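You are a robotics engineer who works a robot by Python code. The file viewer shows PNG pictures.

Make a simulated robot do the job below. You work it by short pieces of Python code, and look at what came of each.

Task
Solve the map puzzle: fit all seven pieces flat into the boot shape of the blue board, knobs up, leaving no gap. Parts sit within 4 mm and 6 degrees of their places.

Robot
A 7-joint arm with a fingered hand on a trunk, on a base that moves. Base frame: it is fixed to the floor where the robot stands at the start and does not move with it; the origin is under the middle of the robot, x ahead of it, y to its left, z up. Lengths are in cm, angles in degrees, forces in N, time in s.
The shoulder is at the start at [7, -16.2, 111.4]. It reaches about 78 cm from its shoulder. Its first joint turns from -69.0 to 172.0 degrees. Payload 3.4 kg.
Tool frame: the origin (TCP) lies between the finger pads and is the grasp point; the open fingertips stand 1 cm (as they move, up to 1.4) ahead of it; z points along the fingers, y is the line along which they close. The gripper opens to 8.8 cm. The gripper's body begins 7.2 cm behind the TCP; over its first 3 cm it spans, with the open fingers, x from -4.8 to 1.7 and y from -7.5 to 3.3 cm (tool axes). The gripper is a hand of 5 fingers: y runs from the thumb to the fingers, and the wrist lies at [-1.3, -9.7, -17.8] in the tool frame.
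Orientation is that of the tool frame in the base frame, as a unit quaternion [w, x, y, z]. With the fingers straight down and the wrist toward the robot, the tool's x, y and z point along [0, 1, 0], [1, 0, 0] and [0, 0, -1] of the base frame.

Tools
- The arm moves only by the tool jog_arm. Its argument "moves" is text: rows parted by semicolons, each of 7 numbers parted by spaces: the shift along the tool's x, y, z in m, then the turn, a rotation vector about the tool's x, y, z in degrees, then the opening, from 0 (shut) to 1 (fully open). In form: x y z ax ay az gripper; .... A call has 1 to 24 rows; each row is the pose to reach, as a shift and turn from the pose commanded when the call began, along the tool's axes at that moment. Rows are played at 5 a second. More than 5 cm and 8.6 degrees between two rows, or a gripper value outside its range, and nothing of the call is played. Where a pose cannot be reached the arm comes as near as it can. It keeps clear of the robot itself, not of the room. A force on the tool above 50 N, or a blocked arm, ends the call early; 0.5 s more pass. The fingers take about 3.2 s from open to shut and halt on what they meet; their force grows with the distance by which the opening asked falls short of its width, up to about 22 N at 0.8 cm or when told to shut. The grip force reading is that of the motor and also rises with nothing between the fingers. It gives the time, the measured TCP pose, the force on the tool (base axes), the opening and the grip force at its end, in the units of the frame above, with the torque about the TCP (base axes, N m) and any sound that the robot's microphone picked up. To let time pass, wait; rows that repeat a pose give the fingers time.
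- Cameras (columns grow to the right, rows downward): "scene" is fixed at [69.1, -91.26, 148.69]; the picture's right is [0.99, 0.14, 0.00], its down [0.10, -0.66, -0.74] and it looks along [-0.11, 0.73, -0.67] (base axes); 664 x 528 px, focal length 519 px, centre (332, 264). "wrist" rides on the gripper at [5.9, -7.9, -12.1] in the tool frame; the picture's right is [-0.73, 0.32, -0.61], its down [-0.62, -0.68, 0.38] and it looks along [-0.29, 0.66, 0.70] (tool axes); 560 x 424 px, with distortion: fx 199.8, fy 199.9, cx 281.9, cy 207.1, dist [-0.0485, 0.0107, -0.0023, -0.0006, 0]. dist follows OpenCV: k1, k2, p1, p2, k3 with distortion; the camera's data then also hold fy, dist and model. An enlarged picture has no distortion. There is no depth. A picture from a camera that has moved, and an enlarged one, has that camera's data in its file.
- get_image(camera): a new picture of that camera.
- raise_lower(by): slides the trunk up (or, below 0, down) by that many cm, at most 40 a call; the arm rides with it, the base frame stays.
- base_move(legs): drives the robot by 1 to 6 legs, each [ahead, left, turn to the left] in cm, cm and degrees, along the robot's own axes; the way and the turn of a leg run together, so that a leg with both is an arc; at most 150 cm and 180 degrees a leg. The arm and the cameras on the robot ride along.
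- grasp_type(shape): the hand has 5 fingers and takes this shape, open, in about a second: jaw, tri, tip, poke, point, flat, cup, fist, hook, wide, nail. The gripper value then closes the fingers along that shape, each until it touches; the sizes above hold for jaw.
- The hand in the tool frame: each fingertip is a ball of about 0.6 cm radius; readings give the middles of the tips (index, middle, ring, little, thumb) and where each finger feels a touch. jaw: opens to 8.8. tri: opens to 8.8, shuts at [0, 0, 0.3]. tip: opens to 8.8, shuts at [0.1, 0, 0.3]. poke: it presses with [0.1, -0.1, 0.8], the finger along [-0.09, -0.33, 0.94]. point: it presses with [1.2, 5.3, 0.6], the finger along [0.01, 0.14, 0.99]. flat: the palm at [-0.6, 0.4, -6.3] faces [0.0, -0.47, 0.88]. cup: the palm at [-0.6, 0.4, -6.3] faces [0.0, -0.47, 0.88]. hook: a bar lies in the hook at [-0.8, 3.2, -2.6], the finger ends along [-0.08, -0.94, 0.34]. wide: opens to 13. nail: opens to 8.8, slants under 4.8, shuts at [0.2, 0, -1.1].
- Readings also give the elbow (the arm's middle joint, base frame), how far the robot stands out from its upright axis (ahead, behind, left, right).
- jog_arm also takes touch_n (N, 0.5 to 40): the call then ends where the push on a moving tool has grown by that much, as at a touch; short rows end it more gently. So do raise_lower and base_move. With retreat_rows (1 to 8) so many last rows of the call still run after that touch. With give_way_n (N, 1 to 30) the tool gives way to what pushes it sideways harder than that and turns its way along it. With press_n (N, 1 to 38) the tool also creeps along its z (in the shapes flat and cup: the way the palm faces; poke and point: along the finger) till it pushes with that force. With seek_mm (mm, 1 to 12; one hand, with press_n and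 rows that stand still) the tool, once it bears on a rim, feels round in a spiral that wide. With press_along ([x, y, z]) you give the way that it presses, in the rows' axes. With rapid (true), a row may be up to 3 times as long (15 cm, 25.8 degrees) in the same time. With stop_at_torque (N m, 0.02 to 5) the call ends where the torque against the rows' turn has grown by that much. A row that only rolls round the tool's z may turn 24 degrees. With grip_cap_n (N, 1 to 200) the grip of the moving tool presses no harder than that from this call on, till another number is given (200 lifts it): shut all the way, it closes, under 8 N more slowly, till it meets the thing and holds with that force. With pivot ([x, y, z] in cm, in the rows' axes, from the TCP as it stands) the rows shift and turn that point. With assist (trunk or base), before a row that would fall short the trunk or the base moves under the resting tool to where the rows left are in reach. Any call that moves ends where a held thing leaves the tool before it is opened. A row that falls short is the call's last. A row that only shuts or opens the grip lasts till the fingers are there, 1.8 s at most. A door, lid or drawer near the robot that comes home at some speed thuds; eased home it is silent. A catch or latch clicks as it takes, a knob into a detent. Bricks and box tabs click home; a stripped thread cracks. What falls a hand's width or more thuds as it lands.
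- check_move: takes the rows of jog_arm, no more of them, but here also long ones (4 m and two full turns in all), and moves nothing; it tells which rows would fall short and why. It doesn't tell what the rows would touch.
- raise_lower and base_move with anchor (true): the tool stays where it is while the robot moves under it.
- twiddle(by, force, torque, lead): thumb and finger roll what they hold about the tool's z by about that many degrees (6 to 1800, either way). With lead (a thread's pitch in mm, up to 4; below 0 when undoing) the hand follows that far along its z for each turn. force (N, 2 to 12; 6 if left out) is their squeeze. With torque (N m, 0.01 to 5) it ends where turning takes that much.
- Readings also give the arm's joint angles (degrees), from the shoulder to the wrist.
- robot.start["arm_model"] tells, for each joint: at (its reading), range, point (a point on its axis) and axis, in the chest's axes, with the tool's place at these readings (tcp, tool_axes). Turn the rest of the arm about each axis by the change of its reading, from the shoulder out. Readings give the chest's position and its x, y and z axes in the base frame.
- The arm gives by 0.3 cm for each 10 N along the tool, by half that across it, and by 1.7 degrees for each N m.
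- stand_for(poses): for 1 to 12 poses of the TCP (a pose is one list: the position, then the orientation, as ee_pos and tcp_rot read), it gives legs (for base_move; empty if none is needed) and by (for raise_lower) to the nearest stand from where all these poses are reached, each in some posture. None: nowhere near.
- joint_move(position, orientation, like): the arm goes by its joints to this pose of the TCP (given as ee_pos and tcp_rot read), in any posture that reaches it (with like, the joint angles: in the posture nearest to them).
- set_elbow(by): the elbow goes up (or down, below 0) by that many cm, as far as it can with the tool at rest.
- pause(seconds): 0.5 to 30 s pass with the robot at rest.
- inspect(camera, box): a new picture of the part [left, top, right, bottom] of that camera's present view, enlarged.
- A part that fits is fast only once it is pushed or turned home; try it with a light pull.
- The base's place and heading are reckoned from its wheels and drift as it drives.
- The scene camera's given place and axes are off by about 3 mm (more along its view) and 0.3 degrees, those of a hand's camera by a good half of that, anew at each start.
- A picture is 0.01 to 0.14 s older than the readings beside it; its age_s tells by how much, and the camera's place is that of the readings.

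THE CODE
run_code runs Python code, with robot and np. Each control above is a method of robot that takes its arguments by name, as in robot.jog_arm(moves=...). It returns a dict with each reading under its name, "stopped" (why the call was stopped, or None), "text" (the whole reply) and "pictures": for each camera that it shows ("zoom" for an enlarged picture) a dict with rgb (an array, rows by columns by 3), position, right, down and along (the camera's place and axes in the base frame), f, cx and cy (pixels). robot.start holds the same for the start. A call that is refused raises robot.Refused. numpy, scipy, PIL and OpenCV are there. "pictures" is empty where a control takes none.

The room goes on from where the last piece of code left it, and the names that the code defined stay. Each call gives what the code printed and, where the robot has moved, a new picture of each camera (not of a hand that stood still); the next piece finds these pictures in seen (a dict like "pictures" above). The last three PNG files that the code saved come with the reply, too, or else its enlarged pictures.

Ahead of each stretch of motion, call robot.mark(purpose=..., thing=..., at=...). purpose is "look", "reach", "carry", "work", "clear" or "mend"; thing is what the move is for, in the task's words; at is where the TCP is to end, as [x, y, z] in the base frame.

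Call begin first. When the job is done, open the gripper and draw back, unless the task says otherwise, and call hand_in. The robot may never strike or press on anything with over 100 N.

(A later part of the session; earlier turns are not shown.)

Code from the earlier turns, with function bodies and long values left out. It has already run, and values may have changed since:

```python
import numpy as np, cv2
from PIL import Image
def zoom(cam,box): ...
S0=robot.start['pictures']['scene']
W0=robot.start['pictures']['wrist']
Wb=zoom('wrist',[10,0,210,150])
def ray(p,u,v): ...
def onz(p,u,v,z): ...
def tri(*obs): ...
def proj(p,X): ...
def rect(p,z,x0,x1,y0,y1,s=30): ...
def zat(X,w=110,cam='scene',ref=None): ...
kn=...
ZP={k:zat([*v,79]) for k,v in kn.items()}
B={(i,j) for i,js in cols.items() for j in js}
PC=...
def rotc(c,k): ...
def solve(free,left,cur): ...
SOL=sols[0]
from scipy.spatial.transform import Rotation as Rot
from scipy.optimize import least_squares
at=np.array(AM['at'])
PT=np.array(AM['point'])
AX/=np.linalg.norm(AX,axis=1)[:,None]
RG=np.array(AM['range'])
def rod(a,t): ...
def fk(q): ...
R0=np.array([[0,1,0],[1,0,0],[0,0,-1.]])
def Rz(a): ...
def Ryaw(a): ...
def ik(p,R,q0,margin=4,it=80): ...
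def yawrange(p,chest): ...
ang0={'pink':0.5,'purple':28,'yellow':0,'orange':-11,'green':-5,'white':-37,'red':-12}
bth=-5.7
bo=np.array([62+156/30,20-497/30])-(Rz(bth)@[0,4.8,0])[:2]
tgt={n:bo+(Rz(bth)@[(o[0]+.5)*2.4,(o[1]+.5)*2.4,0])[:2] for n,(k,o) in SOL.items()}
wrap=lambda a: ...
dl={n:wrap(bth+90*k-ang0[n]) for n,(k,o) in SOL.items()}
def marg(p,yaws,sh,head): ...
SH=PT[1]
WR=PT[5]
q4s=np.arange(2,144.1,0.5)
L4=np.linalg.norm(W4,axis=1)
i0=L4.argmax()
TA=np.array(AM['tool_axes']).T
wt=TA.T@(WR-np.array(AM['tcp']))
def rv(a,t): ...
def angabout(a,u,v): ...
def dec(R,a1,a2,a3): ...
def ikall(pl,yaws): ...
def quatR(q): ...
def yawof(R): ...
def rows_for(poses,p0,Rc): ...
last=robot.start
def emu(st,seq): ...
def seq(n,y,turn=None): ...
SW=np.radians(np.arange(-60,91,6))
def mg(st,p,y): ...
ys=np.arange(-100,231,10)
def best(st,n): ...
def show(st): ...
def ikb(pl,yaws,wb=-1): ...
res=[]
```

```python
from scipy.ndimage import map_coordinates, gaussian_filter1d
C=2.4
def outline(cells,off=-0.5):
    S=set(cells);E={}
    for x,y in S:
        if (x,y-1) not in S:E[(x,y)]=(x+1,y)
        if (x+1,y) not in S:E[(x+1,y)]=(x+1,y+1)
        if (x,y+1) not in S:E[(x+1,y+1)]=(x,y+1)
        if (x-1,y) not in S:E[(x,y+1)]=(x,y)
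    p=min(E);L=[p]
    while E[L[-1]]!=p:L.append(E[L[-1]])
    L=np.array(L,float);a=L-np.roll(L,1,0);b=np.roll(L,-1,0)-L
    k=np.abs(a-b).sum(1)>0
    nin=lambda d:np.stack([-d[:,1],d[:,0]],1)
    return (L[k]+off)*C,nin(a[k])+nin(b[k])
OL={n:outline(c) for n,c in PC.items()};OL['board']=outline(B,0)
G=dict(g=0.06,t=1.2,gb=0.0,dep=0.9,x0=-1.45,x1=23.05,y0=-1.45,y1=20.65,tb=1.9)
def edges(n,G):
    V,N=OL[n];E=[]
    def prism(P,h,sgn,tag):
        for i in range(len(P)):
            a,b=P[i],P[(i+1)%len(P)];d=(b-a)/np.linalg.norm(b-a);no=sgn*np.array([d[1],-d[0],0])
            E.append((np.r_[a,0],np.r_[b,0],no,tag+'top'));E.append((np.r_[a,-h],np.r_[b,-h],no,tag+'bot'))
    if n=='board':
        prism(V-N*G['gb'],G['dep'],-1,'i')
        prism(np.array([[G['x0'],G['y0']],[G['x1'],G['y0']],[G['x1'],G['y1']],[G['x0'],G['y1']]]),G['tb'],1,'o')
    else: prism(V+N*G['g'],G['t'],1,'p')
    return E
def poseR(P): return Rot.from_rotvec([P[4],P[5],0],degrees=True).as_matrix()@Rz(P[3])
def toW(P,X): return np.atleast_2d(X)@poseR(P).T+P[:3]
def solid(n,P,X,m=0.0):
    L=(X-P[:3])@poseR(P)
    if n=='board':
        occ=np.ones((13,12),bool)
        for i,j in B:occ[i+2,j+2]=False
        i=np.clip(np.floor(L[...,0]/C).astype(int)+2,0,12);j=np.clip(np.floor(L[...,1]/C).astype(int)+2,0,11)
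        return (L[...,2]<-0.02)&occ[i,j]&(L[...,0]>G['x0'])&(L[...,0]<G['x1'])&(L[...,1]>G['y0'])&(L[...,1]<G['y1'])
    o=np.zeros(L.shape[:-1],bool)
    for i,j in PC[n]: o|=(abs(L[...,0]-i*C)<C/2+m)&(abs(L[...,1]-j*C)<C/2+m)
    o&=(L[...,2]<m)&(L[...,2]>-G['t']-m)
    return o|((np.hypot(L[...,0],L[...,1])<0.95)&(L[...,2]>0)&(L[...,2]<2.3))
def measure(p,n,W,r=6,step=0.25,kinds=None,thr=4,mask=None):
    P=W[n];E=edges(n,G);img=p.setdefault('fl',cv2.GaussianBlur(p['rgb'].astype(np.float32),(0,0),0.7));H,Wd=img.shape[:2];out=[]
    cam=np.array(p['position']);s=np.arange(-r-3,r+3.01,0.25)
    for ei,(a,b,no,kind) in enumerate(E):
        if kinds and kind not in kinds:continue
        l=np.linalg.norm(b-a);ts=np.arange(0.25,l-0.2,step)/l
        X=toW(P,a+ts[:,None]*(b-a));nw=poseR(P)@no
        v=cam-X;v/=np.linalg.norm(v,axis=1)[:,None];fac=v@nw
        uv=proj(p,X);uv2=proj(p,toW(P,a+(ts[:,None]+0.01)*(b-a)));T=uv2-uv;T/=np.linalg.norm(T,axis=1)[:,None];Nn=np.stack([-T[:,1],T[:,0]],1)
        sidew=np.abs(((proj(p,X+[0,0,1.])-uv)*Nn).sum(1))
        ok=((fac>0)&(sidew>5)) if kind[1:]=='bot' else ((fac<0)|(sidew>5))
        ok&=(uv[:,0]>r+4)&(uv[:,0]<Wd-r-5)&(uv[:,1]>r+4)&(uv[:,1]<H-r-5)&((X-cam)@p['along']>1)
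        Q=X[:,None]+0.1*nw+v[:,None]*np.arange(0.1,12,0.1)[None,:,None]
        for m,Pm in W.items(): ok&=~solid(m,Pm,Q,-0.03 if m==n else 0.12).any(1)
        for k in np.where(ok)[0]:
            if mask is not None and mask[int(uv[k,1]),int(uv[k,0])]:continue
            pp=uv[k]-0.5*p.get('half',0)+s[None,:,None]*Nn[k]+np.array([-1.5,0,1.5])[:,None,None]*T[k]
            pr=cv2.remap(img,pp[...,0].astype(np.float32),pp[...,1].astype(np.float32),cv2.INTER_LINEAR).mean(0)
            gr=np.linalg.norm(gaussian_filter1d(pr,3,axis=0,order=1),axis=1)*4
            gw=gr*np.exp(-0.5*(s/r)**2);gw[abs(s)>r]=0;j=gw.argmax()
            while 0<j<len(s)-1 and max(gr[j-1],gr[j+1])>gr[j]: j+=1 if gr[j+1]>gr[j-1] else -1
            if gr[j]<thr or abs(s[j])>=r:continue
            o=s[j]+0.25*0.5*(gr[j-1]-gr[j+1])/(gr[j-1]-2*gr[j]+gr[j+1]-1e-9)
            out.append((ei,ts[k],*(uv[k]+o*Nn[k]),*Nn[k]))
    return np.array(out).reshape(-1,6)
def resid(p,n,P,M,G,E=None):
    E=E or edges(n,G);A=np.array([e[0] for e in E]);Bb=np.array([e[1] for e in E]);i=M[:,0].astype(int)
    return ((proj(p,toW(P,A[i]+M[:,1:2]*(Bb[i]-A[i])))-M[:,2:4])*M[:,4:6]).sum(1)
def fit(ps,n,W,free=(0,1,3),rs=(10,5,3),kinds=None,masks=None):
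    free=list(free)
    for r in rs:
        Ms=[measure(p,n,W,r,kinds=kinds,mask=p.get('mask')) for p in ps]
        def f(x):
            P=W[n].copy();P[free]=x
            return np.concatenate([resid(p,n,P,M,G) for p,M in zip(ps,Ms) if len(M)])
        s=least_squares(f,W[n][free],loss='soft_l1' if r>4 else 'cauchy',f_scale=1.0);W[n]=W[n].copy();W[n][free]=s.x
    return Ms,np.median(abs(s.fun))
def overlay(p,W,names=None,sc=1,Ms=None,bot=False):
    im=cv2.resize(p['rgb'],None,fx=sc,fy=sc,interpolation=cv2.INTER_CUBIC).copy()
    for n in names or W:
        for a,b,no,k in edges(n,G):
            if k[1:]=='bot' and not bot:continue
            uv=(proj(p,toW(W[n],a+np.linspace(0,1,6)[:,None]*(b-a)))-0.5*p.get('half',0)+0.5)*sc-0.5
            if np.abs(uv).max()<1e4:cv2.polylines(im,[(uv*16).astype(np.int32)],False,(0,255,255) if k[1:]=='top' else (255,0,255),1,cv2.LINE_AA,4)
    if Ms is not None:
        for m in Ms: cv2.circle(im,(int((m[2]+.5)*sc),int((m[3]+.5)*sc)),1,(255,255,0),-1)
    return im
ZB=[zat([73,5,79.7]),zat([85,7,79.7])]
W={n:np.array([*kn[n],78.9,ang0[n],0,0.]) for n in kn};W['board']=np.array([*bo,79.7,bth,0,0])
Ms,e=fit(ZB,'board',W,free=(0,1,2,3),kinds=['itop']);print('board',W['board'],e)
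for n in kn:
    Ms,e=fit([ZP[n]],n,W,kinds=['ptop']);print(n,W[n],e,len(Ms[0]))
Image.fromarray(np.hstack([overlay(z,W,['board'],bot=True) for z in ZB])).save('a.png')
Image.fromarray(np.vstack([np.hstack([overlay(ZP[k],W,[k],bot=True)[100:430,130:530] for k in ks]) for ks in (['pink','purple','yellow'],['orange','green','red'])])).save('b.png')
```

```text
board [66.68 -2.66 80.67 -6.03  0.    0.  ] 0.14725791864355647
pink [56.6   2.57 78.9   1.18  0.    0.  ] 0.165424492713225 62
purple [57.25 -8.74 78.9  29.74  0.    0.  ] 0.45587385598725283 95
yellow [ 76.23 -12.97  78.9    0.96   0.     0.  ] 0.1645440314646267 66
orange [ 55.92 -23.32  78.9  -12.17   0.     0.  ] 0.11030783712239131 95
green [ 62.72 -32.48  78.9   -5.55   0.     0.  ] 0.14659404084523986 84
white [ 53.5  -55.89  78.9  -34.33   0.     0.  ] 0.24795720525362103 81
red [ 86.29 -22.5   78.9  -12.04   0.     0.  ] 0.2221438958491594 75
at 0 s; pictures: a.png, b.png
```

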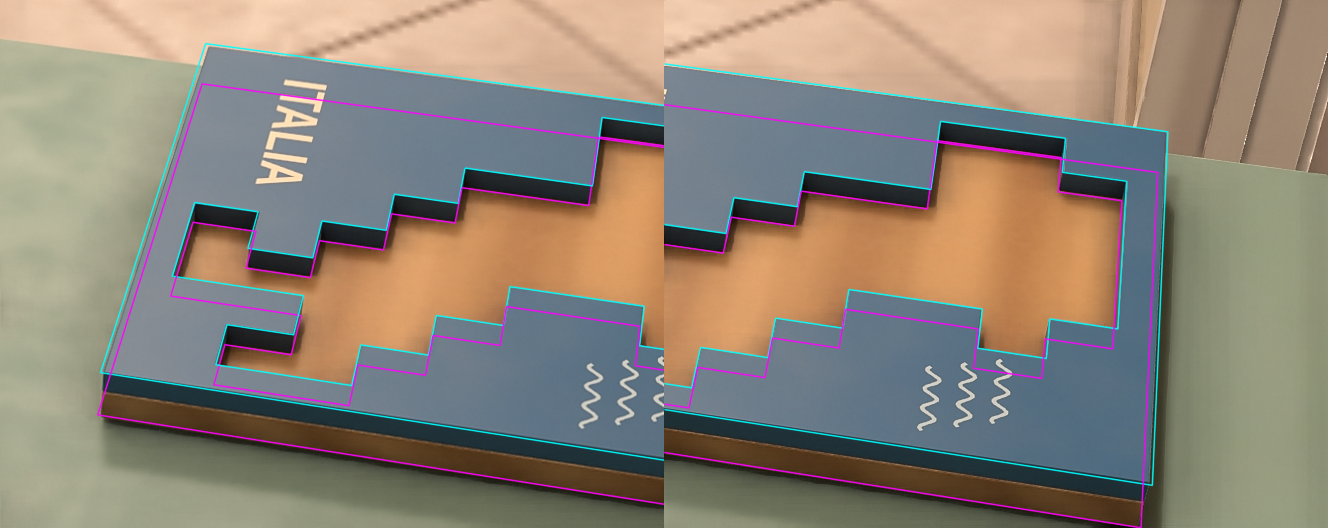

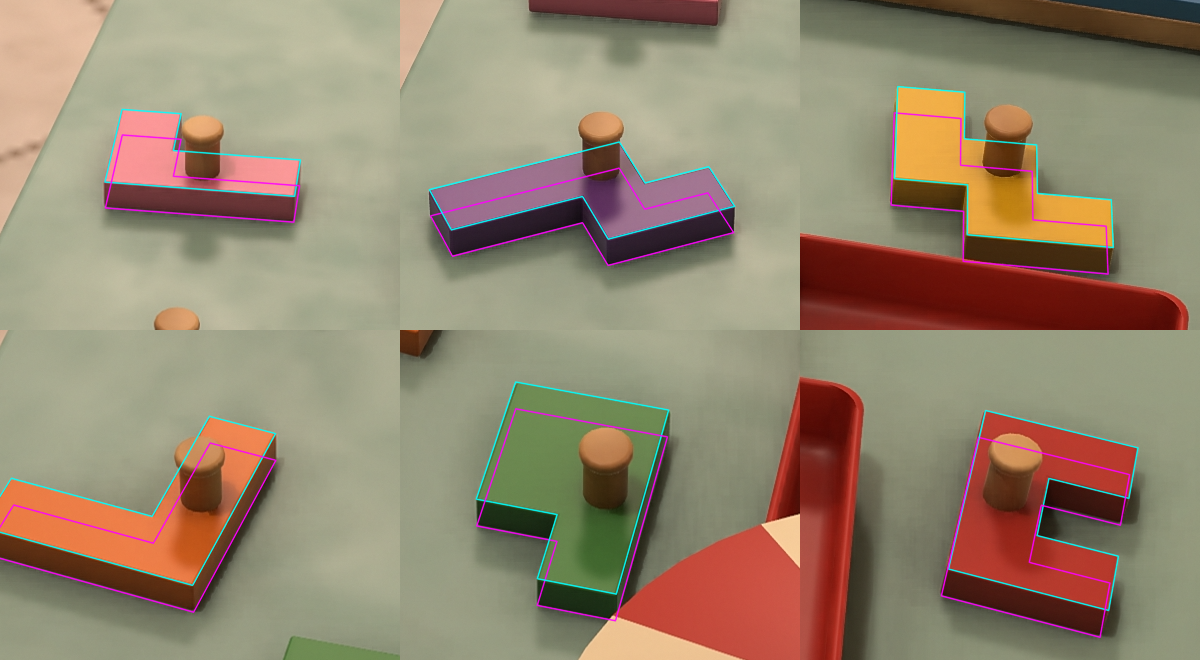

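```python
OLU={n:(v[0]/2.4,v[1]) for n,v in OL.items()}
G.update(C=2.43,t=1.15,mg=1.4)
def edges(n,G):
    V,N=OLU[n];V=V*G['C'];E=[]
    def prism(P,h,sgn,tag):
        for i in range(len(P)):
            a,b=P[i],P[(i+1)%len(P)];d=(b-a)/np.linalg.norm(b-a);no=sgn*np.array([d[1],-d[0],0])
            E.append((np.array([*a,0]),np.array([*b,0]),no,tag+'top'));E.append((np.array([*a,-h]),np.array([*b,-h]),no,tag+'bot'))
    if n=='board':
        prism(V-N*G['gb'],G['dep'],-1,'i');m=G['mg'];x1=9*G['C']+m;y1=8*G['C']+m
        prism(np.array([[-m,-m],[x1,-m],[x1,y1],[-m,y1]]),G['tb'],1,'o')
    else: prism(V+N*G['g'],G['t'],1,'p')
    return E
C=G['C']
CAL={'scene':np.zeros(6),'wrist':np.zeros(6)};ST={0:np.zeros(3)};stand=0
def tag(p,cam):
    p['cam']=cam;p['stand']=0 if cam=='scene' else stand;p['half']=1
    p.setdefault('raw',{k:np.array(p[k],float) for k in('position','right','down','along')});return corr(p)
def corr(p,CAL_=None,ST_=None,ex=None):
    c=(CAL_ or CAL)[p['cam']];s=(ST_ or ST)[p['stand']];r=p['raw']
    if ex is not None:c=c+ex
    R=np.stack([r['right'],r['down'],r['along']],1);U,_,Vt=np.linalg.svd(R);R=U@Vt
    pos=r['position']+R@c[:3];R=R@Rot.from_rotvec(c[3:],degrees=True).as_matrix()
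    cen=np.array([70,-5,0]);pos=Rz(s[2])@(pos-cen)+cen+[s[0],s[1],0];R=Rz(s[2])@R
    p.update(position=pos,right=R[:,0],down=R[:,1],along=R[:,2]);return p
def zoom(cam,box): return tag(robot.inspect(camera=cam,box=box)['pictures']['zoom'],cam)
def zat(X,w=110,cam='scene',ref=None):
    ref=ref or S0;H,Wd=ref['rgb'].shape[:2]
    u,v=proj(ref,X)[0]; h=int(round(w*H/Wd));l=int(np.clip(round(u-w/2),0,Wd-w));t=int(np.clip(round(v-h/2),0,H-h))
    return zoom(cam,[l,t,l+w,t+h])
for p in ZB+list(ZP.values()):tag(p,'scene')
W['board']=np.array([66.65,-1.42,79.7,-6.03,0,0])
fit(ZB,'board',W,kinds=['itop'])
WZ0={n:zat(W[n][:3],94,'wrist',W0) for n in kn};WZ0['board']=tag(Wb,'wrist')
OBS=[]
def addobs(p,n,key=None,sig=0.5,kinds=None,rs=(8,4,3)):
    Wt=dict(W);Ms,e=fit([p],n,Wt,kinds=kinds,rs=rs);OBS.append(dict(p=p,n=n,key=key or n,M=Ms[0],sig=sig));return Wt[n]-W[n],e,len(Ms[0])
for z in ZB:addobs(z,'board')
for n in kn:addobs(ZP[n],n)
for n in WZ0:print(n,addobs(WZ0[n],n))
def bundle(gk=('C','g','t','gb','dep','mg','tb'),verbose=True):
    keys=sorted({o['key'] for o in OBS});sk=[k for k in ST if k!=stand]
    x0=np.r_[CAL['scene'],CAL['wrist'],[G[k] for k in gk],G.get('zt',77.75),np.ravel([ST[k] for k in sk]),np.ravel([W0P[k][[0,1,3]] for k in keys])]
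    def un(x):
        cal={'scene':x[:6],'wrist':x[6:12]};g=dict(G);i=12
        for k in gk:g[k]=x[i];i+=1
        g['zt']=x[i];i+=1;st={stand:np.zeros(3)}
        for k in sk:st[k]=x[i:i+3];i+=3
        w={}
        for k in keys:w[k]=np.array([x[i],x[i+1],g['zt']+(g['tb'] if k=='board' else g['t']),x[i+2],0,0]);i+=3
        return cal,g,st,w
    def f(x,per=False):
        cal,g,st,w=un(x);E={k:edges(k,g) for k in keys};R=[]
        for o in OBS:
            r=resid(corr(o['p'],cal,st),o['n'],w[o['key']],o['M'],g,E[o['n']])
            if per:R.append(r);continue
            r=r/o['sig'];r=np.sign(r)*np.sqrt(2*(np.sqrt(1+r*r)-1));R.append(r*min(1,np.sqrt(25/len(r))))
        if per:return R
        return np.concatenate(R+[x[:6]/[.3,.3,.5,.3,.3,.3],x[6:12]/[.18,.18,.3,.18,.18,.18]])
    s=least_squares(f,x0,diff_step=None,x_scale='jac');cal,g,st,w=un(s.x);R=f(s.x,True)
    CAL.update(cal);G.update(g);ST.update(st);W0P.update(w)
    if verbose:
        print(CAL,ST,{k:round(float(G[k]),3) for k in gk+('zt',)});print([(o['p']['cam'][0],o['n'],round(float(np.median(abs(r))),2)) for o,r in zip(OBS,R)])
        for k in keys:print(k,w[k])
W0P=dict(W);bundle();W.update(W0P)
Zl=zoom('scene',[484,0,664,250]);Wl=zoom('wrist',[340,0,560,170])
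Image.fromarray(Zl['rgb']).save('a.png');Image.fromarray(Wl['rgb']).save('b.png')
```

```text
pink (array([-0.14,  0.09,  0.  , -0.34,  0.  ,  0.  ]), np.float64(0.09014303305366515), 122)
purple (array([-0.06, -0.03,  0.  , -0.34,  0.  ,  0.  ]), np.float64(0.2911727241573586), 106)
yellow (array([ 0.02, -0.1 ,  0.  , -0.14,  0.  ,  0.  ]), np.float64(0.12513821832860283), 145)
orange (array([-0.06, -0.13,  0.  ,  0.02,  0.  ,  0.  ]), np.float64(0.19345135225649196), 149)
green (array([ 0.03, -0.24,  0.  , -0.19,  0.  ,  0.  ]), np.float64(0.2042767651600516), 89)
white (array([ 0.  , -0.37,  0.  ,  0.3 ,  0.  ,  0.  ]), np.float64(0.16334468622340265), 89)
red (array([ 0.07, -0.17,  0.  , -0.1 ,  0.  ,  0.  ]), np.float64(0.3245369395054225), 124)
board (array([ 0.28, -0.13,  0.  ,  0.13,  0.  ,  0.  ]), np.float64(0.6521755608360241), 978)
{'scene': array([-0.  , -0.04, -0.04,  0.09, -0.26,  0.11]), 'wrist': array([-0.  ,  0.01,  0.03,  0.  ,  0.09,  0.02])} {0: array([0., 0., 0.])} {'C': 2.4, 'g': 0.065, 't': 1.131, 'gb': 0.011, 'dep': 0.861, 'mg': 1.398, 'tb': 2.191, 'zt': 78.345}
[('s', 'board', 0.13), ('s', 'board', 0.08), ('s', 'pink', 0.25), ('s', 'purple', 0.37), ('s', 'yellow', 0.13), ('s', 'orange', 0.07), ('s', 'green', 0.43), ('s', 'white', 0.09), ('s', 'red', 0.14), ('w', 'pink', 0.17), ('w', 'purple', 0.25), ('w', 'yellow', 0.14), ('w', 'orange', 0.16), ('w', 'green', 0.12), ('w', 'white', 0.28), ('w', 'red', 0.25), ('w', 'board', 0.29)]
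board [66.23 -2.26 80.54 -6.06  0.    0.  ]
green [ 62.36 -32.83  79.48  -5.67   0.     0.  ]
orange [ 55.57 -23.67  79.48 -12.19   0.     0.  ]
pink [56.16  2.07 79.48  0.88  0.    0.  ]
purple [56.86 -9.2  79.48 29.46  0.    0.  ]
red [ 85.7  -22.94  79.48 -12.01   0.     0.  ]
white [ 53.22 -56.08  79.48 -34.22   0.     0.  ]
yellow [ 75.72 -13.45  79.48   0.84   0.     0.  ]
at 0 s; pictures: a.png, b.png
```

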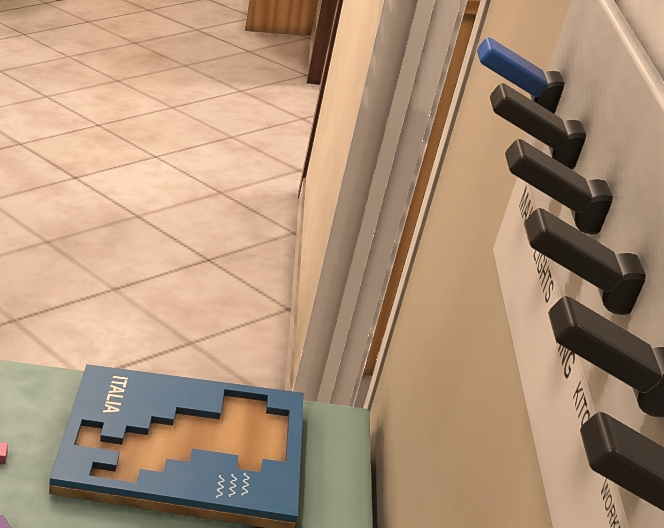

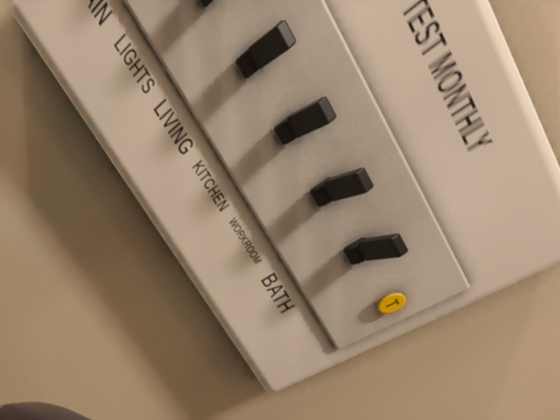

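```python
C=G['C']=2.4
print(tri((Zl,595,435),(Wl,403,243)),tri((Zl,535,225),(Wl,328,108)),tri((Zl,514,155),(Wl,288,32)))
o,d=ray(Zl,494,250);n_=Rz(-6.2)@[1,0,0]
for off in (0,-2):
    wp=np.array([99.9,17.6,0])+off*n_;print('panel corner',o+d*((wp-o)@n_)/(d@n_))
def simjm(st,p,y,q0=at):
    bx,by,hd,h=st;q,m=ikb(Rz(-hd)@(np.array(p)-[bx,by,h]),[y-hd]);
    for j in np.where(m[0]>12)[0][::2]:
        q1=q[0,j];print('sw',np.degrees(SW[j]),q1.round(0),m[0,j].round(0))
        print('   ',[tuple((Rz(hd)@fk(q0+t*(q1-q0))[0]+[bx,by,h]).round(0).astype(int).tolist()) for t in np.linspace(0,1,7)])
simjm((24,-3,40,111.4),[85,-22.7,90],-20)
simjm((24,-3,40,128),[85,-22.7,90],-20)
show((24,-3,40,128))
```

```text
(array([ 81.88, -65.81, 132.01]), [np.float64(0.07430088228510293), np.float64(0.0743008822851084)]) (array([ 83.3 , -53.06, 131.91]), [np.float64(0.060034265356682985), np.float64(0.06003426535666416)]) (array([ 83.96, -46.75, 131.91]), [np.float64(0.09503734410044833), np.float64(0.09503734410043228)])
panel corner [ 96.81 -10.83 111.07]
panel corner [ 93.87 -19.35 115.07]
sw -24.000000000000004 [-21.  50.  22.  96.  23. -68.  58.] 13.0
    [(78, -12, 128), (82, -9, 124), (85, -7, 119), (88, -7, 112), (89, -10, 105), (89, -15, 98), (85, -23, 90)]
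sw -12.000000000000002 [-26.  58.  17.  96.  26. -64.  67.] 17.0
    [(78, -12, 128), (82, -10, 123), (85, -8, 118), (88, -8, 111), (89, -10, 104), (88, -15, 97), (85, -23, 90)]
sw 0.0 [-30.  66.  12.  96.  29. -59.  77.] 22.0
    [(78, -12, 128), (82, -10, 123), (85, -9, 117), (87, -9, 111), (88, -11, 103), (88, -16, 96), (85, -23, 90)]
sw 12.000000000000002 [-34.  74.   7.  96.  31. -55.  87.] 26.0
    [(78, -12, 128), (82, -11, 123), (85, -10, 117), (87, -10, 110), (88, -12, 103), (87, -17, 96), (85, -23, 90)]
sw 24.000000000000004 [-37.  82.   1.  96.  31. -50.  97.] 29.0
    [(78, -12, 128), (82, -11, 123), (85, -11, 117), (87, -12, 110), (88, -14, 103), (87, -17, 96), (85, -23, 90)]
STAND (24, -3, 40, 128)
            -90  -75  -60  -45  -30  -15    0   15   30   45   60   75   90  105  120  135  150  165  180  195  210  225
red    pik   13   16   21   25   33   41   38   32   24   14    4   -6  -16  -25  -32  -37  -39  -39  -37  -32  -26  -17
yellow pik    0    3    7    9   12   18   28   34   38   43   43   41   36   27   20   14   10    7    4    1   -1   -3
green  pik   -2   -2    3   13   21   24   23   22   19   15   13   10    7    6    4    3    3    4    3    2    0   -2
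purple pik    2    0   -4   -8  -13    0    6    7    8   11   14   17   21   24   27   29   31   29   23   18   15   13
pink   pik    6    4    2   -2   -4   -7  -10   -1   10   10   12   14   18   22   26   30   33   31   28   21   17   15
orange pik    1   -3    0    9    9   11   13   13   17   15   13   11    9    7    6    5    6    6    8   20   16   12
white  pik   14   21   25   27   25   18    7   -2  -12  -21  -28  -33  -36  -36  -34  -30  -23  -15   -5    0    0    0
red    plc   -4   -6   -2    1    3    3    7   14   25   31   34   39   45   49   40   32   25   19   14   10    7    5
purple plc    0    6    8   10   12   15   21   29   39   49   43   34   24   13    3   -6  -14  -20  -24  -25  -24  -21
pink   plc   -1    7    9   11   14   17   25   33   43   44   37   27   17    6   -3  -12  -20  -25  -29  -30  -28  -24
orange plc  -22  -11    0   10   17   21   27   34   33   28   21   12    1   -9  -19  -29  -37  -44  -48  -49  -48  -45
white  plc  -29  -18   -7    3   13   21   27   29   28   24   17    8   -1  -12  -23  -33  -42  -48  -53  -55  -54  -51
at 0 s; pictures: none, as the robot has not moved
```

```python
def brief(r):
    global last
    last=r
    print({k:r.get(k) for k in('stopped','time','ee_pos','contact_force','gripper_width','grip_force','joint angles')},'yaw %.2f'%yawof(quatR(r['tcp_rot'])),'tilt',np.degrees(quatR(r['tcp_rot'])[:2,2]))
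robot.mark(purpose='reach',thing='red puzzle piece',at=[85.7,-22.9,80.8])
r=robot.grasp_type(shape='tri');print(r['fingertips'])
r=robot.base_move(legs=[[22,-11.2,40]]);brief(r);print(r['text'])
```

```text
[[0.73, 4.89, 0.23], [-0.67, 4.92, 0.29], [-2.24, -0.77, -4.28], [-3.05, -0.7, -4.74], [0.05, -4.93, 0.13]]
{'stopped': None, 'time': 3.0, 'ee_pos': [77.99, -12.76, 111.35], 'contact_force': [0.4, -0.1, -0.2], 'gripper_width': 8.66, 'grip_force': 0.1, 'joint angles': [39.3, 120.0, -23.9, 111.2, 113.6, -61.7, 8.0]} yaw 39.59 tilt [-0.36  0.04]
time: 3.0
ee_pos: [77.99, -12.76, 111.35]
tcp_rot: [-0.003, 0.426, 0.905, -0.001]
contact_force: [0.4, -0.1, -0.2]
moment: [0.0, 0.04, -0.02]
gripper_width: 8.66
grip_force: 0.1
shape: tri
fingertips: [[0.73, 4.89, 0.23], [-0.67, 4.92, 0.29], [-2.09, -0.6, -4.6], [-3.14, -0.75, -5.17], [0.05, -4.93, 0.13]]
joint angles: [39.3, 120.0, -23.9, 111.2, 113.6, -61.7, 8.0]
elbow: [51.45, -36.72, 124.37]
trunk travel left (down, up): [-60.1, 33.9]
robot x, y, heading: [24.1, -2.99, 39.4]
stands out: [41.9, 26.1, 26.1, 51.0]
chest position: [24.43, -3.05, 111.4]
chest axes: [[0.772, 0.6357, -0.0022], [-0.6356, 0.772, 0.0031], [0.0036, -0.001, 1.0]]
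at 3 s; pictures: scene, wrist
```

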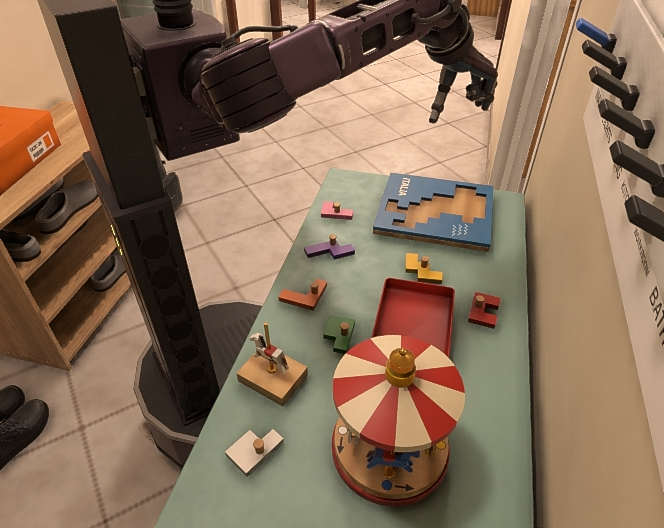

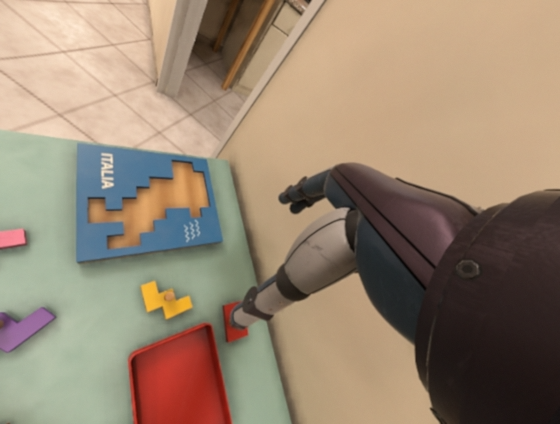

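```python
stand=1;ST[1]=np.zeros(3)
W1=tag(seen['wrist'],'wrist');tag(S0,'scene')
def wz(n,ref,pad=1.25,P=None):
    P=W[n] if P is None else P
    E=edges(n,G);uv=proj(ref,toW(P,np.array([e[0] for e in E])));lo=uv.min(0);hi=uv.max(0);c=(lo+hi)/2
    w=int(min(400,max(94,(hi-lo)[0]*pad,(hi-lo)[1]*pad*560/424)));h=int(w*424/560)
    l=int(np.clip(c[0]-w/2,0,560-w));t=int(np.clip(c[1]-h/2,0,424-h));return zoom('wrist',[l,t,l+w,t+h])
zs={n:wz(n,W1) for n in('board','yellow')}
for n,z in zs.items():print(n,addobs(z,n,rs=(14,8,4,3)))
bundle();W.update(W0P)
Image.fromarray(np.hstack([overlay(z,W,[n]) for n,z in zs.items()])).save('a.png')
r=robot.raise_lower(by=17,anchor=True);brief(r);print(r['chest position'])
simjm((24.3,-3,39.4,128.4),[82,-22,91],-15,np.array(r['joint angles']))
```

```text
board (array([ 0.21, -0.61,  0.  , -0.22,  0.  ,  0.  ]), np.float64(0.15386169648997705), 574)
Traceback (most recent call last):
  File "code19", line 9, in <module>
    for n,z in zs.items():print(n,addobs(z,n,rs=(14,8,4,3)))
                                  ~~~~~~^^^^^^^^^^^^^^^^^^^
  File "code16", line 37, in addobs
    Wt=dict(W);Ms,e=fit([p],n,Wt,kinds=kinds,rs=rs);OBS.append(dict(p=p,n=n,key=key or n,M=Ms[0],sig=sig));return Wt[n]-W[n],e,len(Ms[0])
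                    ~~~^^^^^^^^^^^^^^^^^^^^^^^^^^^^
  File "code15", line 77, in fit
    s=least_squares(f,W[n][free],loss='soft_l1' if r>4 else 'cauchy',f_scale=1.0);W[n]=W[n].copy();W[n][free]=s.x
  File "code15", line 76, in f
    return np.concatenate([resid(p,n,P,M,G) for p,M in zip(ps,Ms) if len(M)])
           ~~~~~~~~~~~~~~^^^^^^^^^^^^^^^^^^^^^^^^^^^^^^^^^^^^^^^^^^^^^^^^^^^^
ValueError: need at least one array to concatenate
at 3 s; pictures: 051_zoom.png, 052_zoom.png
```

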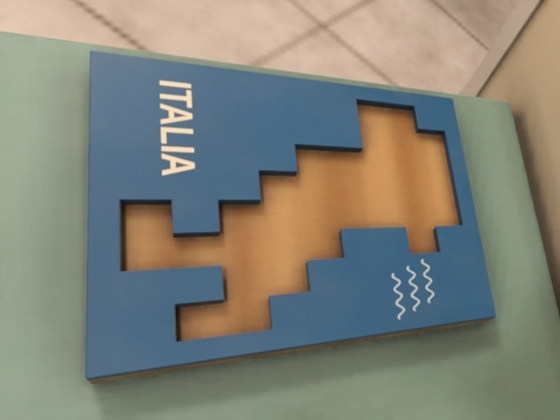

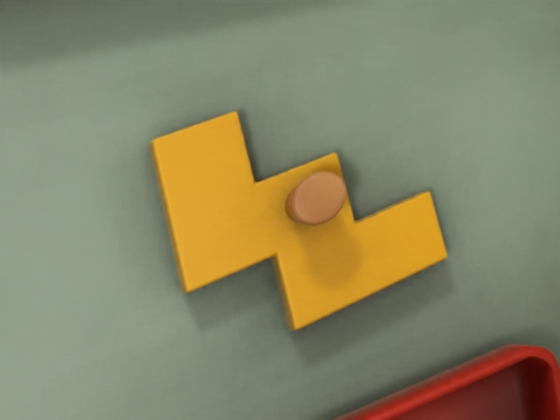

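```python
bundle(verbose=False);W.update(W0P)
print(addobs(corr(zs['yellow']),'yellow',rs=(14,8,4,3)))
bundle();W.update(W0P)
Image.fromarray(np.hstack([overlay(z,W,[n]) for n,z in zs.items()])).save('a.png')
r=robot.raise_lower(by=17,anchor=True);brief(r);print(r['chest position'])
simjm((24.3,-3,39.4,128.4),[82,-22,91],-15,np.array(r['joint angles']))
```

```text
(array([ 0.  ,  0.12,  0.  , -0.05,  0.  ,  0.  ]), np.float64(0.21091144175085724), 75)
{'scene': array([ 0.04, -0.04, -0.06,  0.08, -0.3 ,  0.12]), 'wrist': array([-0.02,  0.02, -0.01, -0.03,  0.11,  0.  ])} {0: array([ 0.21, -0.53, -0.25]), 1: array([0., 0., 0.])} {'C': 2.398, 'g': 0.062, 't': 1.13, 'gb': 0.009, 'dep': 0.859, 'mg': 1.391, 'tb': 2.253, 'zt': 78.329}
[('s', 'board', 0.18), ('s', 'board', 0.11), ('s', 'pink', 0.26), ('s', 'purple', 0.4), ('s', 'yellow', 0.12), ('s', 'orange', 0.09), ('s', 'green', 0.43), ('s', 'white', 0.11), ('s', 'red', 0.17), ('w', 'pink', 0.15), ('w', 'purple', 0.29), ('w', 'yellow', 0.11), ('w', 'orange', 0.14), ('w', 'green', 0.11), ('w', 'white', 0.33), ('w', 'red', 0.21), ('w', 'board', 0.27), ('w', 'board', 0.31), ('w', 'yellow', 0.17)]
board [66.4  -2.9  80.58 -6.31  0.    0.  ]
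green [ 62.42 -33.34  79.46  -5.91   0.     0.  ]
orange [ 55.66 -24.16  79.46 -12.45   0.     0.  ]
pink [56.36  1.58 79.46  0.61  0.    0.  ]
purple [57.02 -9.69 79.46 29.17  0.    0.  ]
red [ 85.8  -23.56  79.46 -12.25   0.     0.  ]
white [ 53.18 -56.56  79.46 -34.47   0.     0.  ]
yellow [ 75.85 -14.02  79.46   0.57   0.     0.  ]
{'stopped': None, 'time': 6.0, 'ee_pos': [77.86, -12.94, 111.39], 'contact_force': [1.1, 0.0, 0.7], 'gripper_width': 8.66, 'grip_force': 0.0, 'joint angles': [39.7, 116.1, -55.1, 122.8, 88.6, -33.5, 19.2]} yaw 39.59 tilt [-0.05  0.15]
[24.15, -3.26, 128.13]
sw -24.000000000000004 [-28.  47.  26. 105.  23. -69.  54.] 12.0
    [(78, -13, 112), (80, -8, 110), (81, -4, 107), (83, -2, 104), (84, -4, 100), (85, -11, 96), (82, -22, 91)]
sw -12.000000000000002 [-33.  55.  23. 105.  25. -64.  64.] 17.0
    [(78, -13, 112), (80, -8, 109), (81, -5, 106), (82, -4, 103), (83, -6, 99), (84, -12, 95), (82, -22, 91)]
sw 0.0 [-40.  64.  20. 105.  27. -60.  75.] 21.0
    [(78, -13, 112), (79, -9, 109), (81, -7, 106), (82, -6, 102), (83, -8, 98), (83, -13, 94), (82, -22, 91)]
sw 12.000000000000002 [-47.  72.  19. 105.  27. -55.  86.] 19.0
    [(78, -13, 112), (79, -10, 109), (81, -8, 105), (81, -7, 101), (82, -9, 97), (82, -14, 94), (82, -22, 91)]
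at 6 s; pictures: scene, wrist, a.png
```

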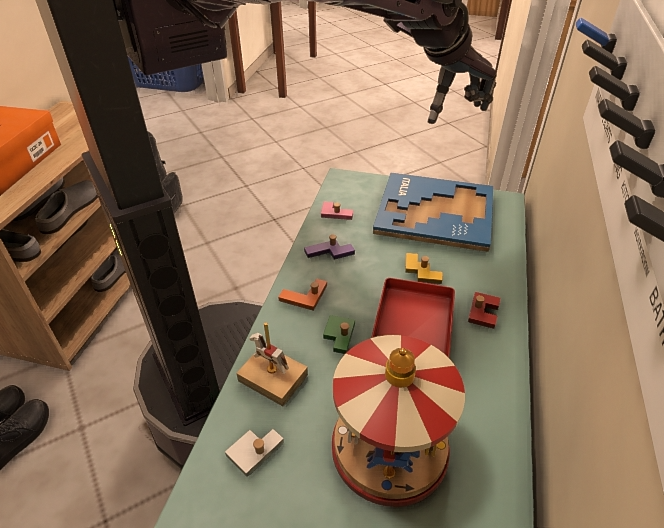

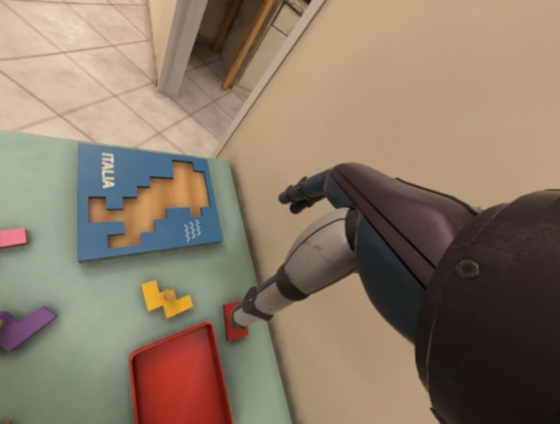

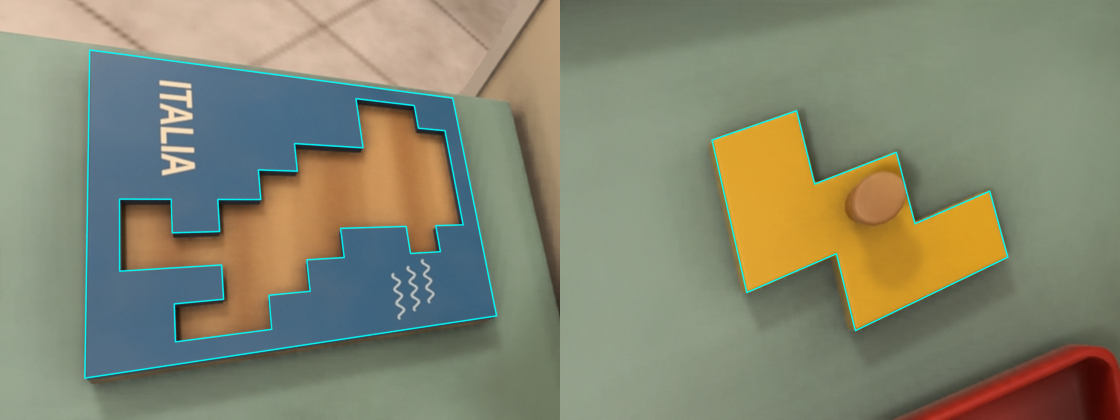

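```python
def quatof(R):
    q=Rot.from_matrix(R).as_quat();return [float(q[3]),*map(float,q[:3])]
robot.mark(purpose='reach',thing='red puzzle piece',at=[85.8,-23.5,80.7])
r=robot.joint_move(position=[83.5,-22.5,90],orientation=quatof(Ryaw(-15)),like=[-36,62,20,100,27,-60,73]);brief(r);print(r['chest position'],r['elbow'],r['robot x, y, heading'])
```

```text
{'stopped': None, 'time': 9.2, 'ee_pos': [83.45, -22.63, 90.03], 'contact_force': [-0.3, -0.2, 0.4], 'gripper_width': 8.66, 'grip_force': 0.0, 'joint angles': [-32.6, 60.9, 17.0, 100.8, 26.7, -59.7, 69.0]} yaw -14.79 tilt [-0.02 -0.16]
[24.19, -3.24, 128.4] [52.69, -35.63, 115.08] [24.1, -2.99, 39.4]
at 9 s; pictures: scene, wrist
```

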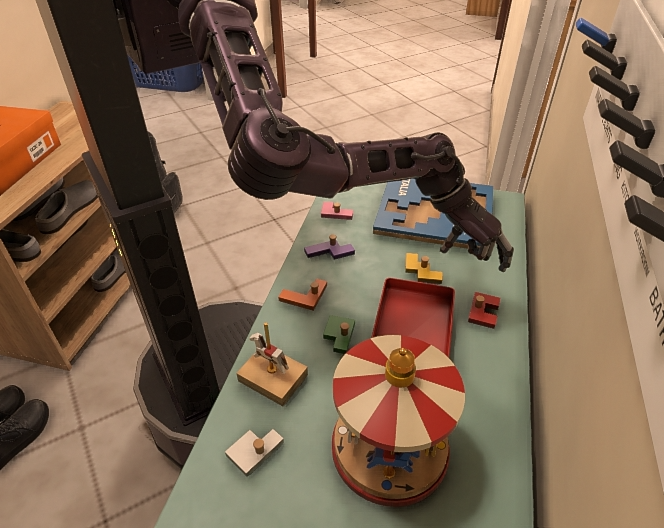

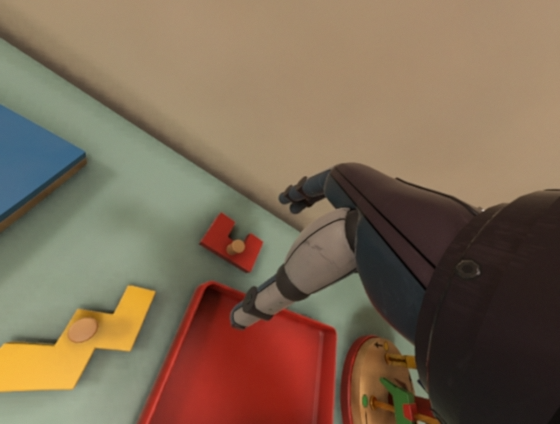

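```python
W2=tag(seen['wrist'],'wrist')
zs={n:wz(n,W2) for n in('red','yellow')}
for n,z in zs.items():print(n,addobs(z,n,rs=(20,12,6,3)))
bundle();W.update(W0P)
def knobov(im,p,P,hs=((0,.65),(1.6,.8),(2.0,.8)),sc=1):
    a=np.linspace(0,2*np.pi,40)
    for h,rr in hs:
        uv=proj(p,toW(P,np.c_[rr*np.cos(a),rr*np.sin(a),0*a+h]))*sc-.5;cv2.polylines(im,[(uv*16).astype(np.int32)],False,(0,255,0),1,cv2.LINE_AA,4)
    return im
Image.fromarray(np.hstack([knobov(overlay(z,W,[n]),z,W[n]) for n,z in zs.items()])).save('a.png')
Image.fromarray(np.hstack([knobov(overlay(ZP[n],W,[n],sc=4),ZP[n],W[n],sc=4)[700:1200,1100:1550] for n in('pink','purple','white')])).save('b.png')
```

```text
red (array([0.07, 0.29, 0.  , 0.01, 0.  , 0.  ]), np.float64(0.14016696012739155), 138)
yellow (array([0.09, 0.27, 0.  , 0.04, 0.  , 0.  ]), np.float64(0.11052491773842806), 61)
{'scene': array([ 0.34,  0.17, -0.27,  0.07, -0.28,  0.13]), 'wrist': array([ 0.11, -0.05,  0.26, -0.03,  0.12,  0.01])} {0: array([ 0.14, -0.36, -0.24]), 1: array([0., 0., 0.])} {'C': 2.403, 'g': 0.061, 't': 1.132, 'gb': 0.009, 'dep': 0.861, 'mg': 1.39, 'tb': 2.259, 'zt': 78.162}
[('s', 'board', 0.17), ('s', 'board', 0.11), ('s', 'pink', 0.26), ('s', 'purple', 0.41), ('s', 'yellow', 0.1), ('s', 'orange', 0.09), ('s', 'green', 0.44), ('s', 'white', 0.1), ('s', 'red', 0.13), ('w', 'pink', 0.14), ('w', 'purple', 0.3), ('w', 'yellow', 0.11), ('w', 'orange', 0.15), ('w', 'green', 0.13), ('w', 'white', 0.31), ('w', 'red', 0.17), ('w', 'board', 0.28), ('w', 'board', 0.31), ('w', 'yellow', 0.18), ('w', 'red', 0.25), ('w', 'yellow', 0.13)]
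board [66.7  -2.8  80.42 -6.31  0.    0.  ]
green [ 62.71 -33.31  79.29  -5.91   0.     0.  ]
orange [ 55.93 -24.11  79.29 -12.45   0.     0.  ]
pink [56.64  1.68 79.29  0.62  0.    0.  ]
purple [57.3  -9.61 79.29 29.16  0.    0.  ]
red [ 86.13 -23.5   79.29 -12.25   0.     0.  ]
white [ 53.44 -56.57  79.29 -34.48   0.     0.  ]
yellow [ 76.17 -13.95  79.29   0.57   0.     0.  ]
at 9 s; pictures: a.png, b.png
```

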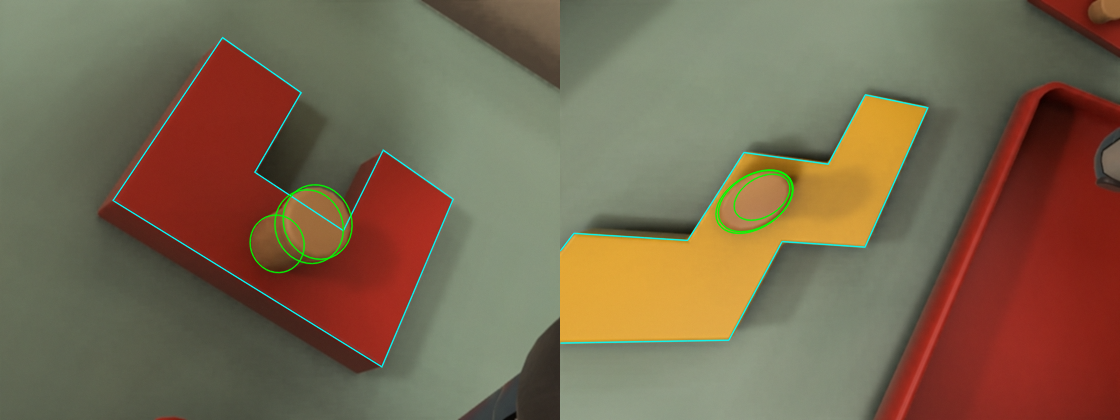

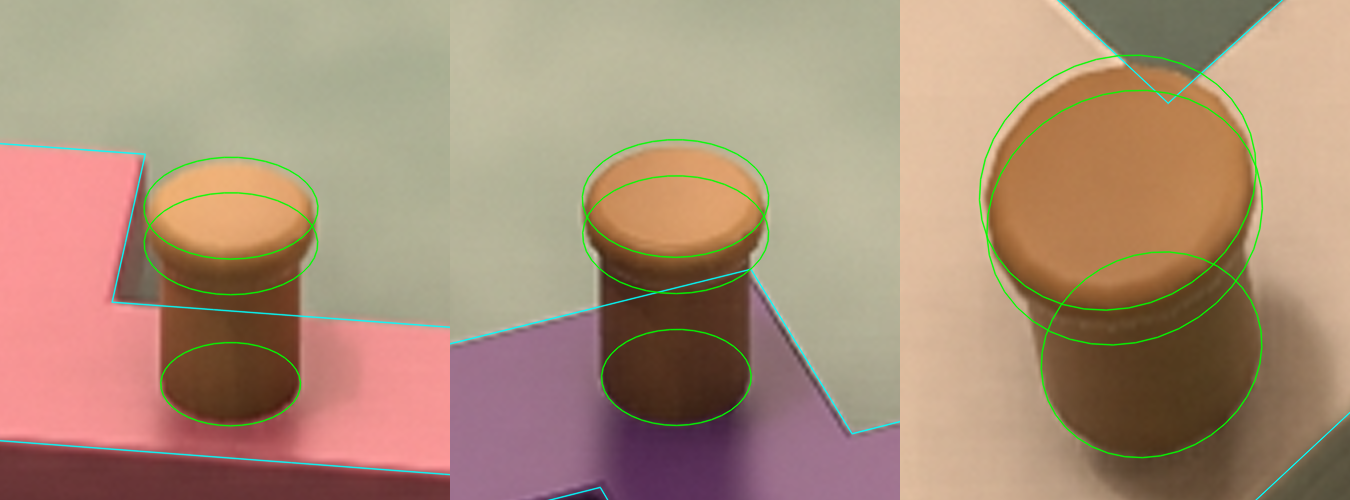

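```python
cmd=dict(p=np.array([83.5,-22.5,90.]),R=Ryaw(-15),yaw=-15.,g=1.0)
def play(poses,yaw=None,check=False,**kw):
    mv=rows_for(poses,cmd['p'],cmd['R'])
    if check: print(robot.check_move(moves=mv)['text'].split('\n')[0]);return
    r=robot.jog_arm(moves=mv,**kw);brief(r)
    cmd.update(p=np.array(poses[-1][0],float),R=poses[-1][1],g=poses[-1][2])
    if yaw is not None:cmd['yaw']=yaw
    if r['stopped'] or 'press_n' in kw: print(r['text'])
    return r
def path(wps,g=None,gfrac=(0,.6),v=3.5,w=7.5,rad=3.0,nmin=3):
    P=np.array([[*cmd['p'],cmd['yaw']]]+[list(x) for x in wps],float);pts=[P[0]]
    for i in range(1,len(P)-1):
        a,b,c=P[i-1:i+2];la=np.linalg.norm((b-a)[:3]);lc=np.linalg.norm((c-b)[:3])
        s=b+(a-b)*min(.45,rad/max(la,1e-6));e=b+(c-b)*min(.45,rad/max(lc,1e-6))
        pts+=[(1-t)**2*s+2*t*(1-t)*b+t*t*e for t in np.linspace(0,1,9)]
    pts=np.array(pts+[P[-1]]);d=np.diff(pts,axis=0);c=np.r_[0,np.cumsum(np.maximum(np.linalg.norm(d[:,:3],axis=1)/v,abs(d[:,3])/w)+1e-9)]
    n=nmin
    while True:
        k=np.arange(n);sp=np.minimum(1,np.minimum((k+1)*.3,(n-k)*.22))
        if sp.sum()>=c[-1]:break
        n+=1
    s=np.cumsum(sp)/sp.sum()*c[-1];Q=np.stack([np.interp(s,c,pts[:,j]) for j in range(4)],1)
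    g=cmd['g'] if g is None else g;gs=np.interp((k+1)/n,gfrac,[cmd['g'],g])
    return [(q[:3],Ryaw(q[3]),gg) for q,gg in zip(Q,gs)],Q[:,3]
def go(wps,check=False,jk={},**kw):
    ps,ys_=path(wps,**kw)
    st=int(np.ceil(len(ps)/24));t=robot.check_move(moves=rows_for(ps[::-1][::st][::-1],cmd['p'],cmd['R']))['text'].split('\n')[0]
    if check or not t.startswith('every'): print(len(ps),'rows:',t);return None
    m=int(np.ceil(len(ps)/st))
    for i in range(0,len(ps),m):
        r=play(ps[i:i+m],yaw=ys_[i:i+m][-1],**jk)
        if r['stopped']:break
    return r
x,y=W['red'][:2]
r=go([[x,y,84.5,-15],[x,y,81.3,-15]],g=0.34,gfrac=(0,.6),v=0.9)
print(r['fingertips'])
W3=tag(r['pictures']['wrist'],'wrist') if 'wrist' in r['pictures'] else tag(robot.get_image(camera='wrist')['pictures']['wrist'],'wrist')
z=wz('red',W3);zs_=zat(W['red'][:3]+[0,0,1.5])
Image.fromarray(overlay(z,W,['red'])).save('a.png');Image.fromarray(overlay(zs_,W,['red'])).save('b.png')
```

```text
{'stopped': None, 'time': 12.3, 'ee_pos': [86.16, -23.34, 81.22], 'contact_force': [-1.0, -0.5, 0.4], 'gripper_width': 2.91, 'grip_force': 0.1, 'joint angles': [-13.8, 53.1, 0.7, 77.5, 21.6, -46.4, 62.2]} yaw -14.63 tilt [-0.09 -0.07]
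[[0.76, 2.1, 0.28], [-0.81, 1.99, 0.28], [-2.09, -0.6, -4.6], [-3.14, -0.75, -5.17], [-0.06, -2.15, 0.27]]
at 12 s; pictures: scene, wrist, a.png, b.png
```

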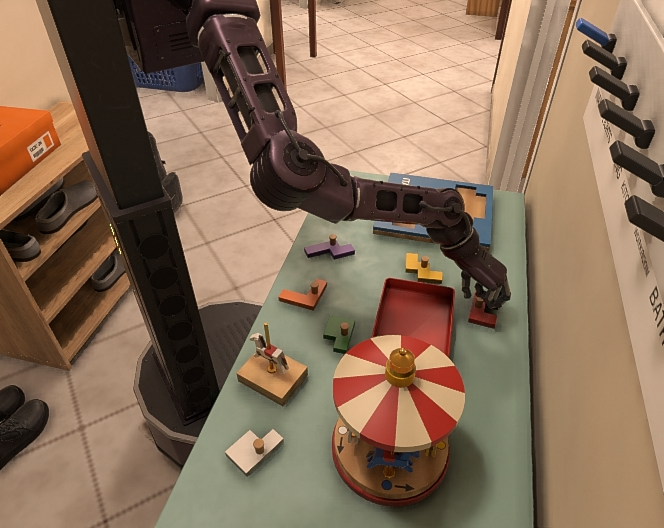

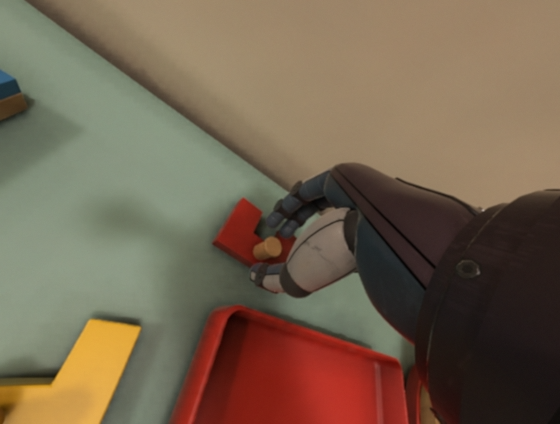

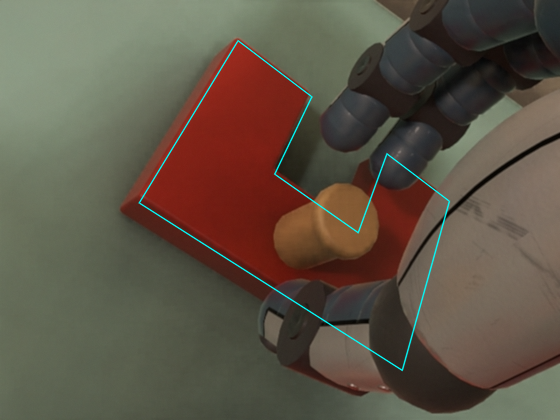

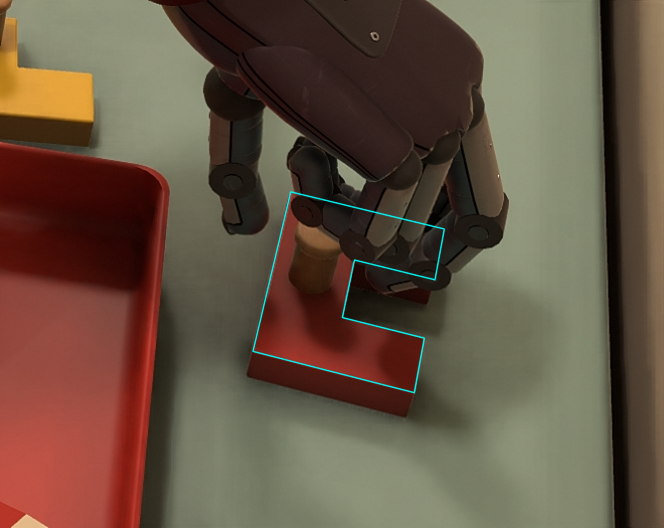

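```python
def tips(r): return np.array(r['ee_pos'])+np.array(r['fingertips'])[[0,1,4]]@quatR(r['tcp_rot']).T
def tipov(im,p,r):
    for X in tips(r):
        u,v=proj(p,X)[0]-.5;cv2.circle(im,(int(u*16),int(v*16)),int(16*.6*p['f']/((X-p['position'])@p['along'])),(0,255,0),1,cv2.LINE_AA,4)
    return im
Image.fromarray(tipov(z['rgb'].copy(),z,r)).save('a.png');Image.fromarray(tipov((255*(zs_['rgb']/255.)**.6).astype(np.uint8),zs_,r)).save('b.png')
print(addobs(z,'red',rs=(6,3)));bundle(verbose=False);W.update(W0P);print(CAL,G,W['red'])
print('knob in tool',quatR(r['tcp_rot']).T@(W['red'][:3]-r['ee_pos']))
```

```text
(array([ 0.12,  0.07,  0.  , -0.15,  0.  ,  0.  ]), np.float64(0.2798007859658642), 94)
{'scene': array([ 1.  , -0.23,  0.08,  0.06, -0.82, -0.45]), 'wrist': array([-0.03,  0.08,  0.17,  0.55, -0.19, -0.5 ])} {'g': np.float64(0.06306295487811232), 't': np.float64(1.1342646087842883), 'gb': np.float64(0.008057080910973841), 'dep': np.float64(0.8628830992975787), 'x0': -1.45, 'x1': 23.05, 'y0': -1.45, 'y1': 20.65, 'tb': np.float64(2.284671126171526), 'C': np.float64(2.408053420761665), 'mg': np.float64(1.386543249351025), 'zt': np.float64(78.08281844758015)} [ 86.15 -23.26  79.22 -11.67   0.     0.  ]
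knob in tool [ 0.08 -0.03  2.  ]
at 12 s; pictures: a.png, b.png
```

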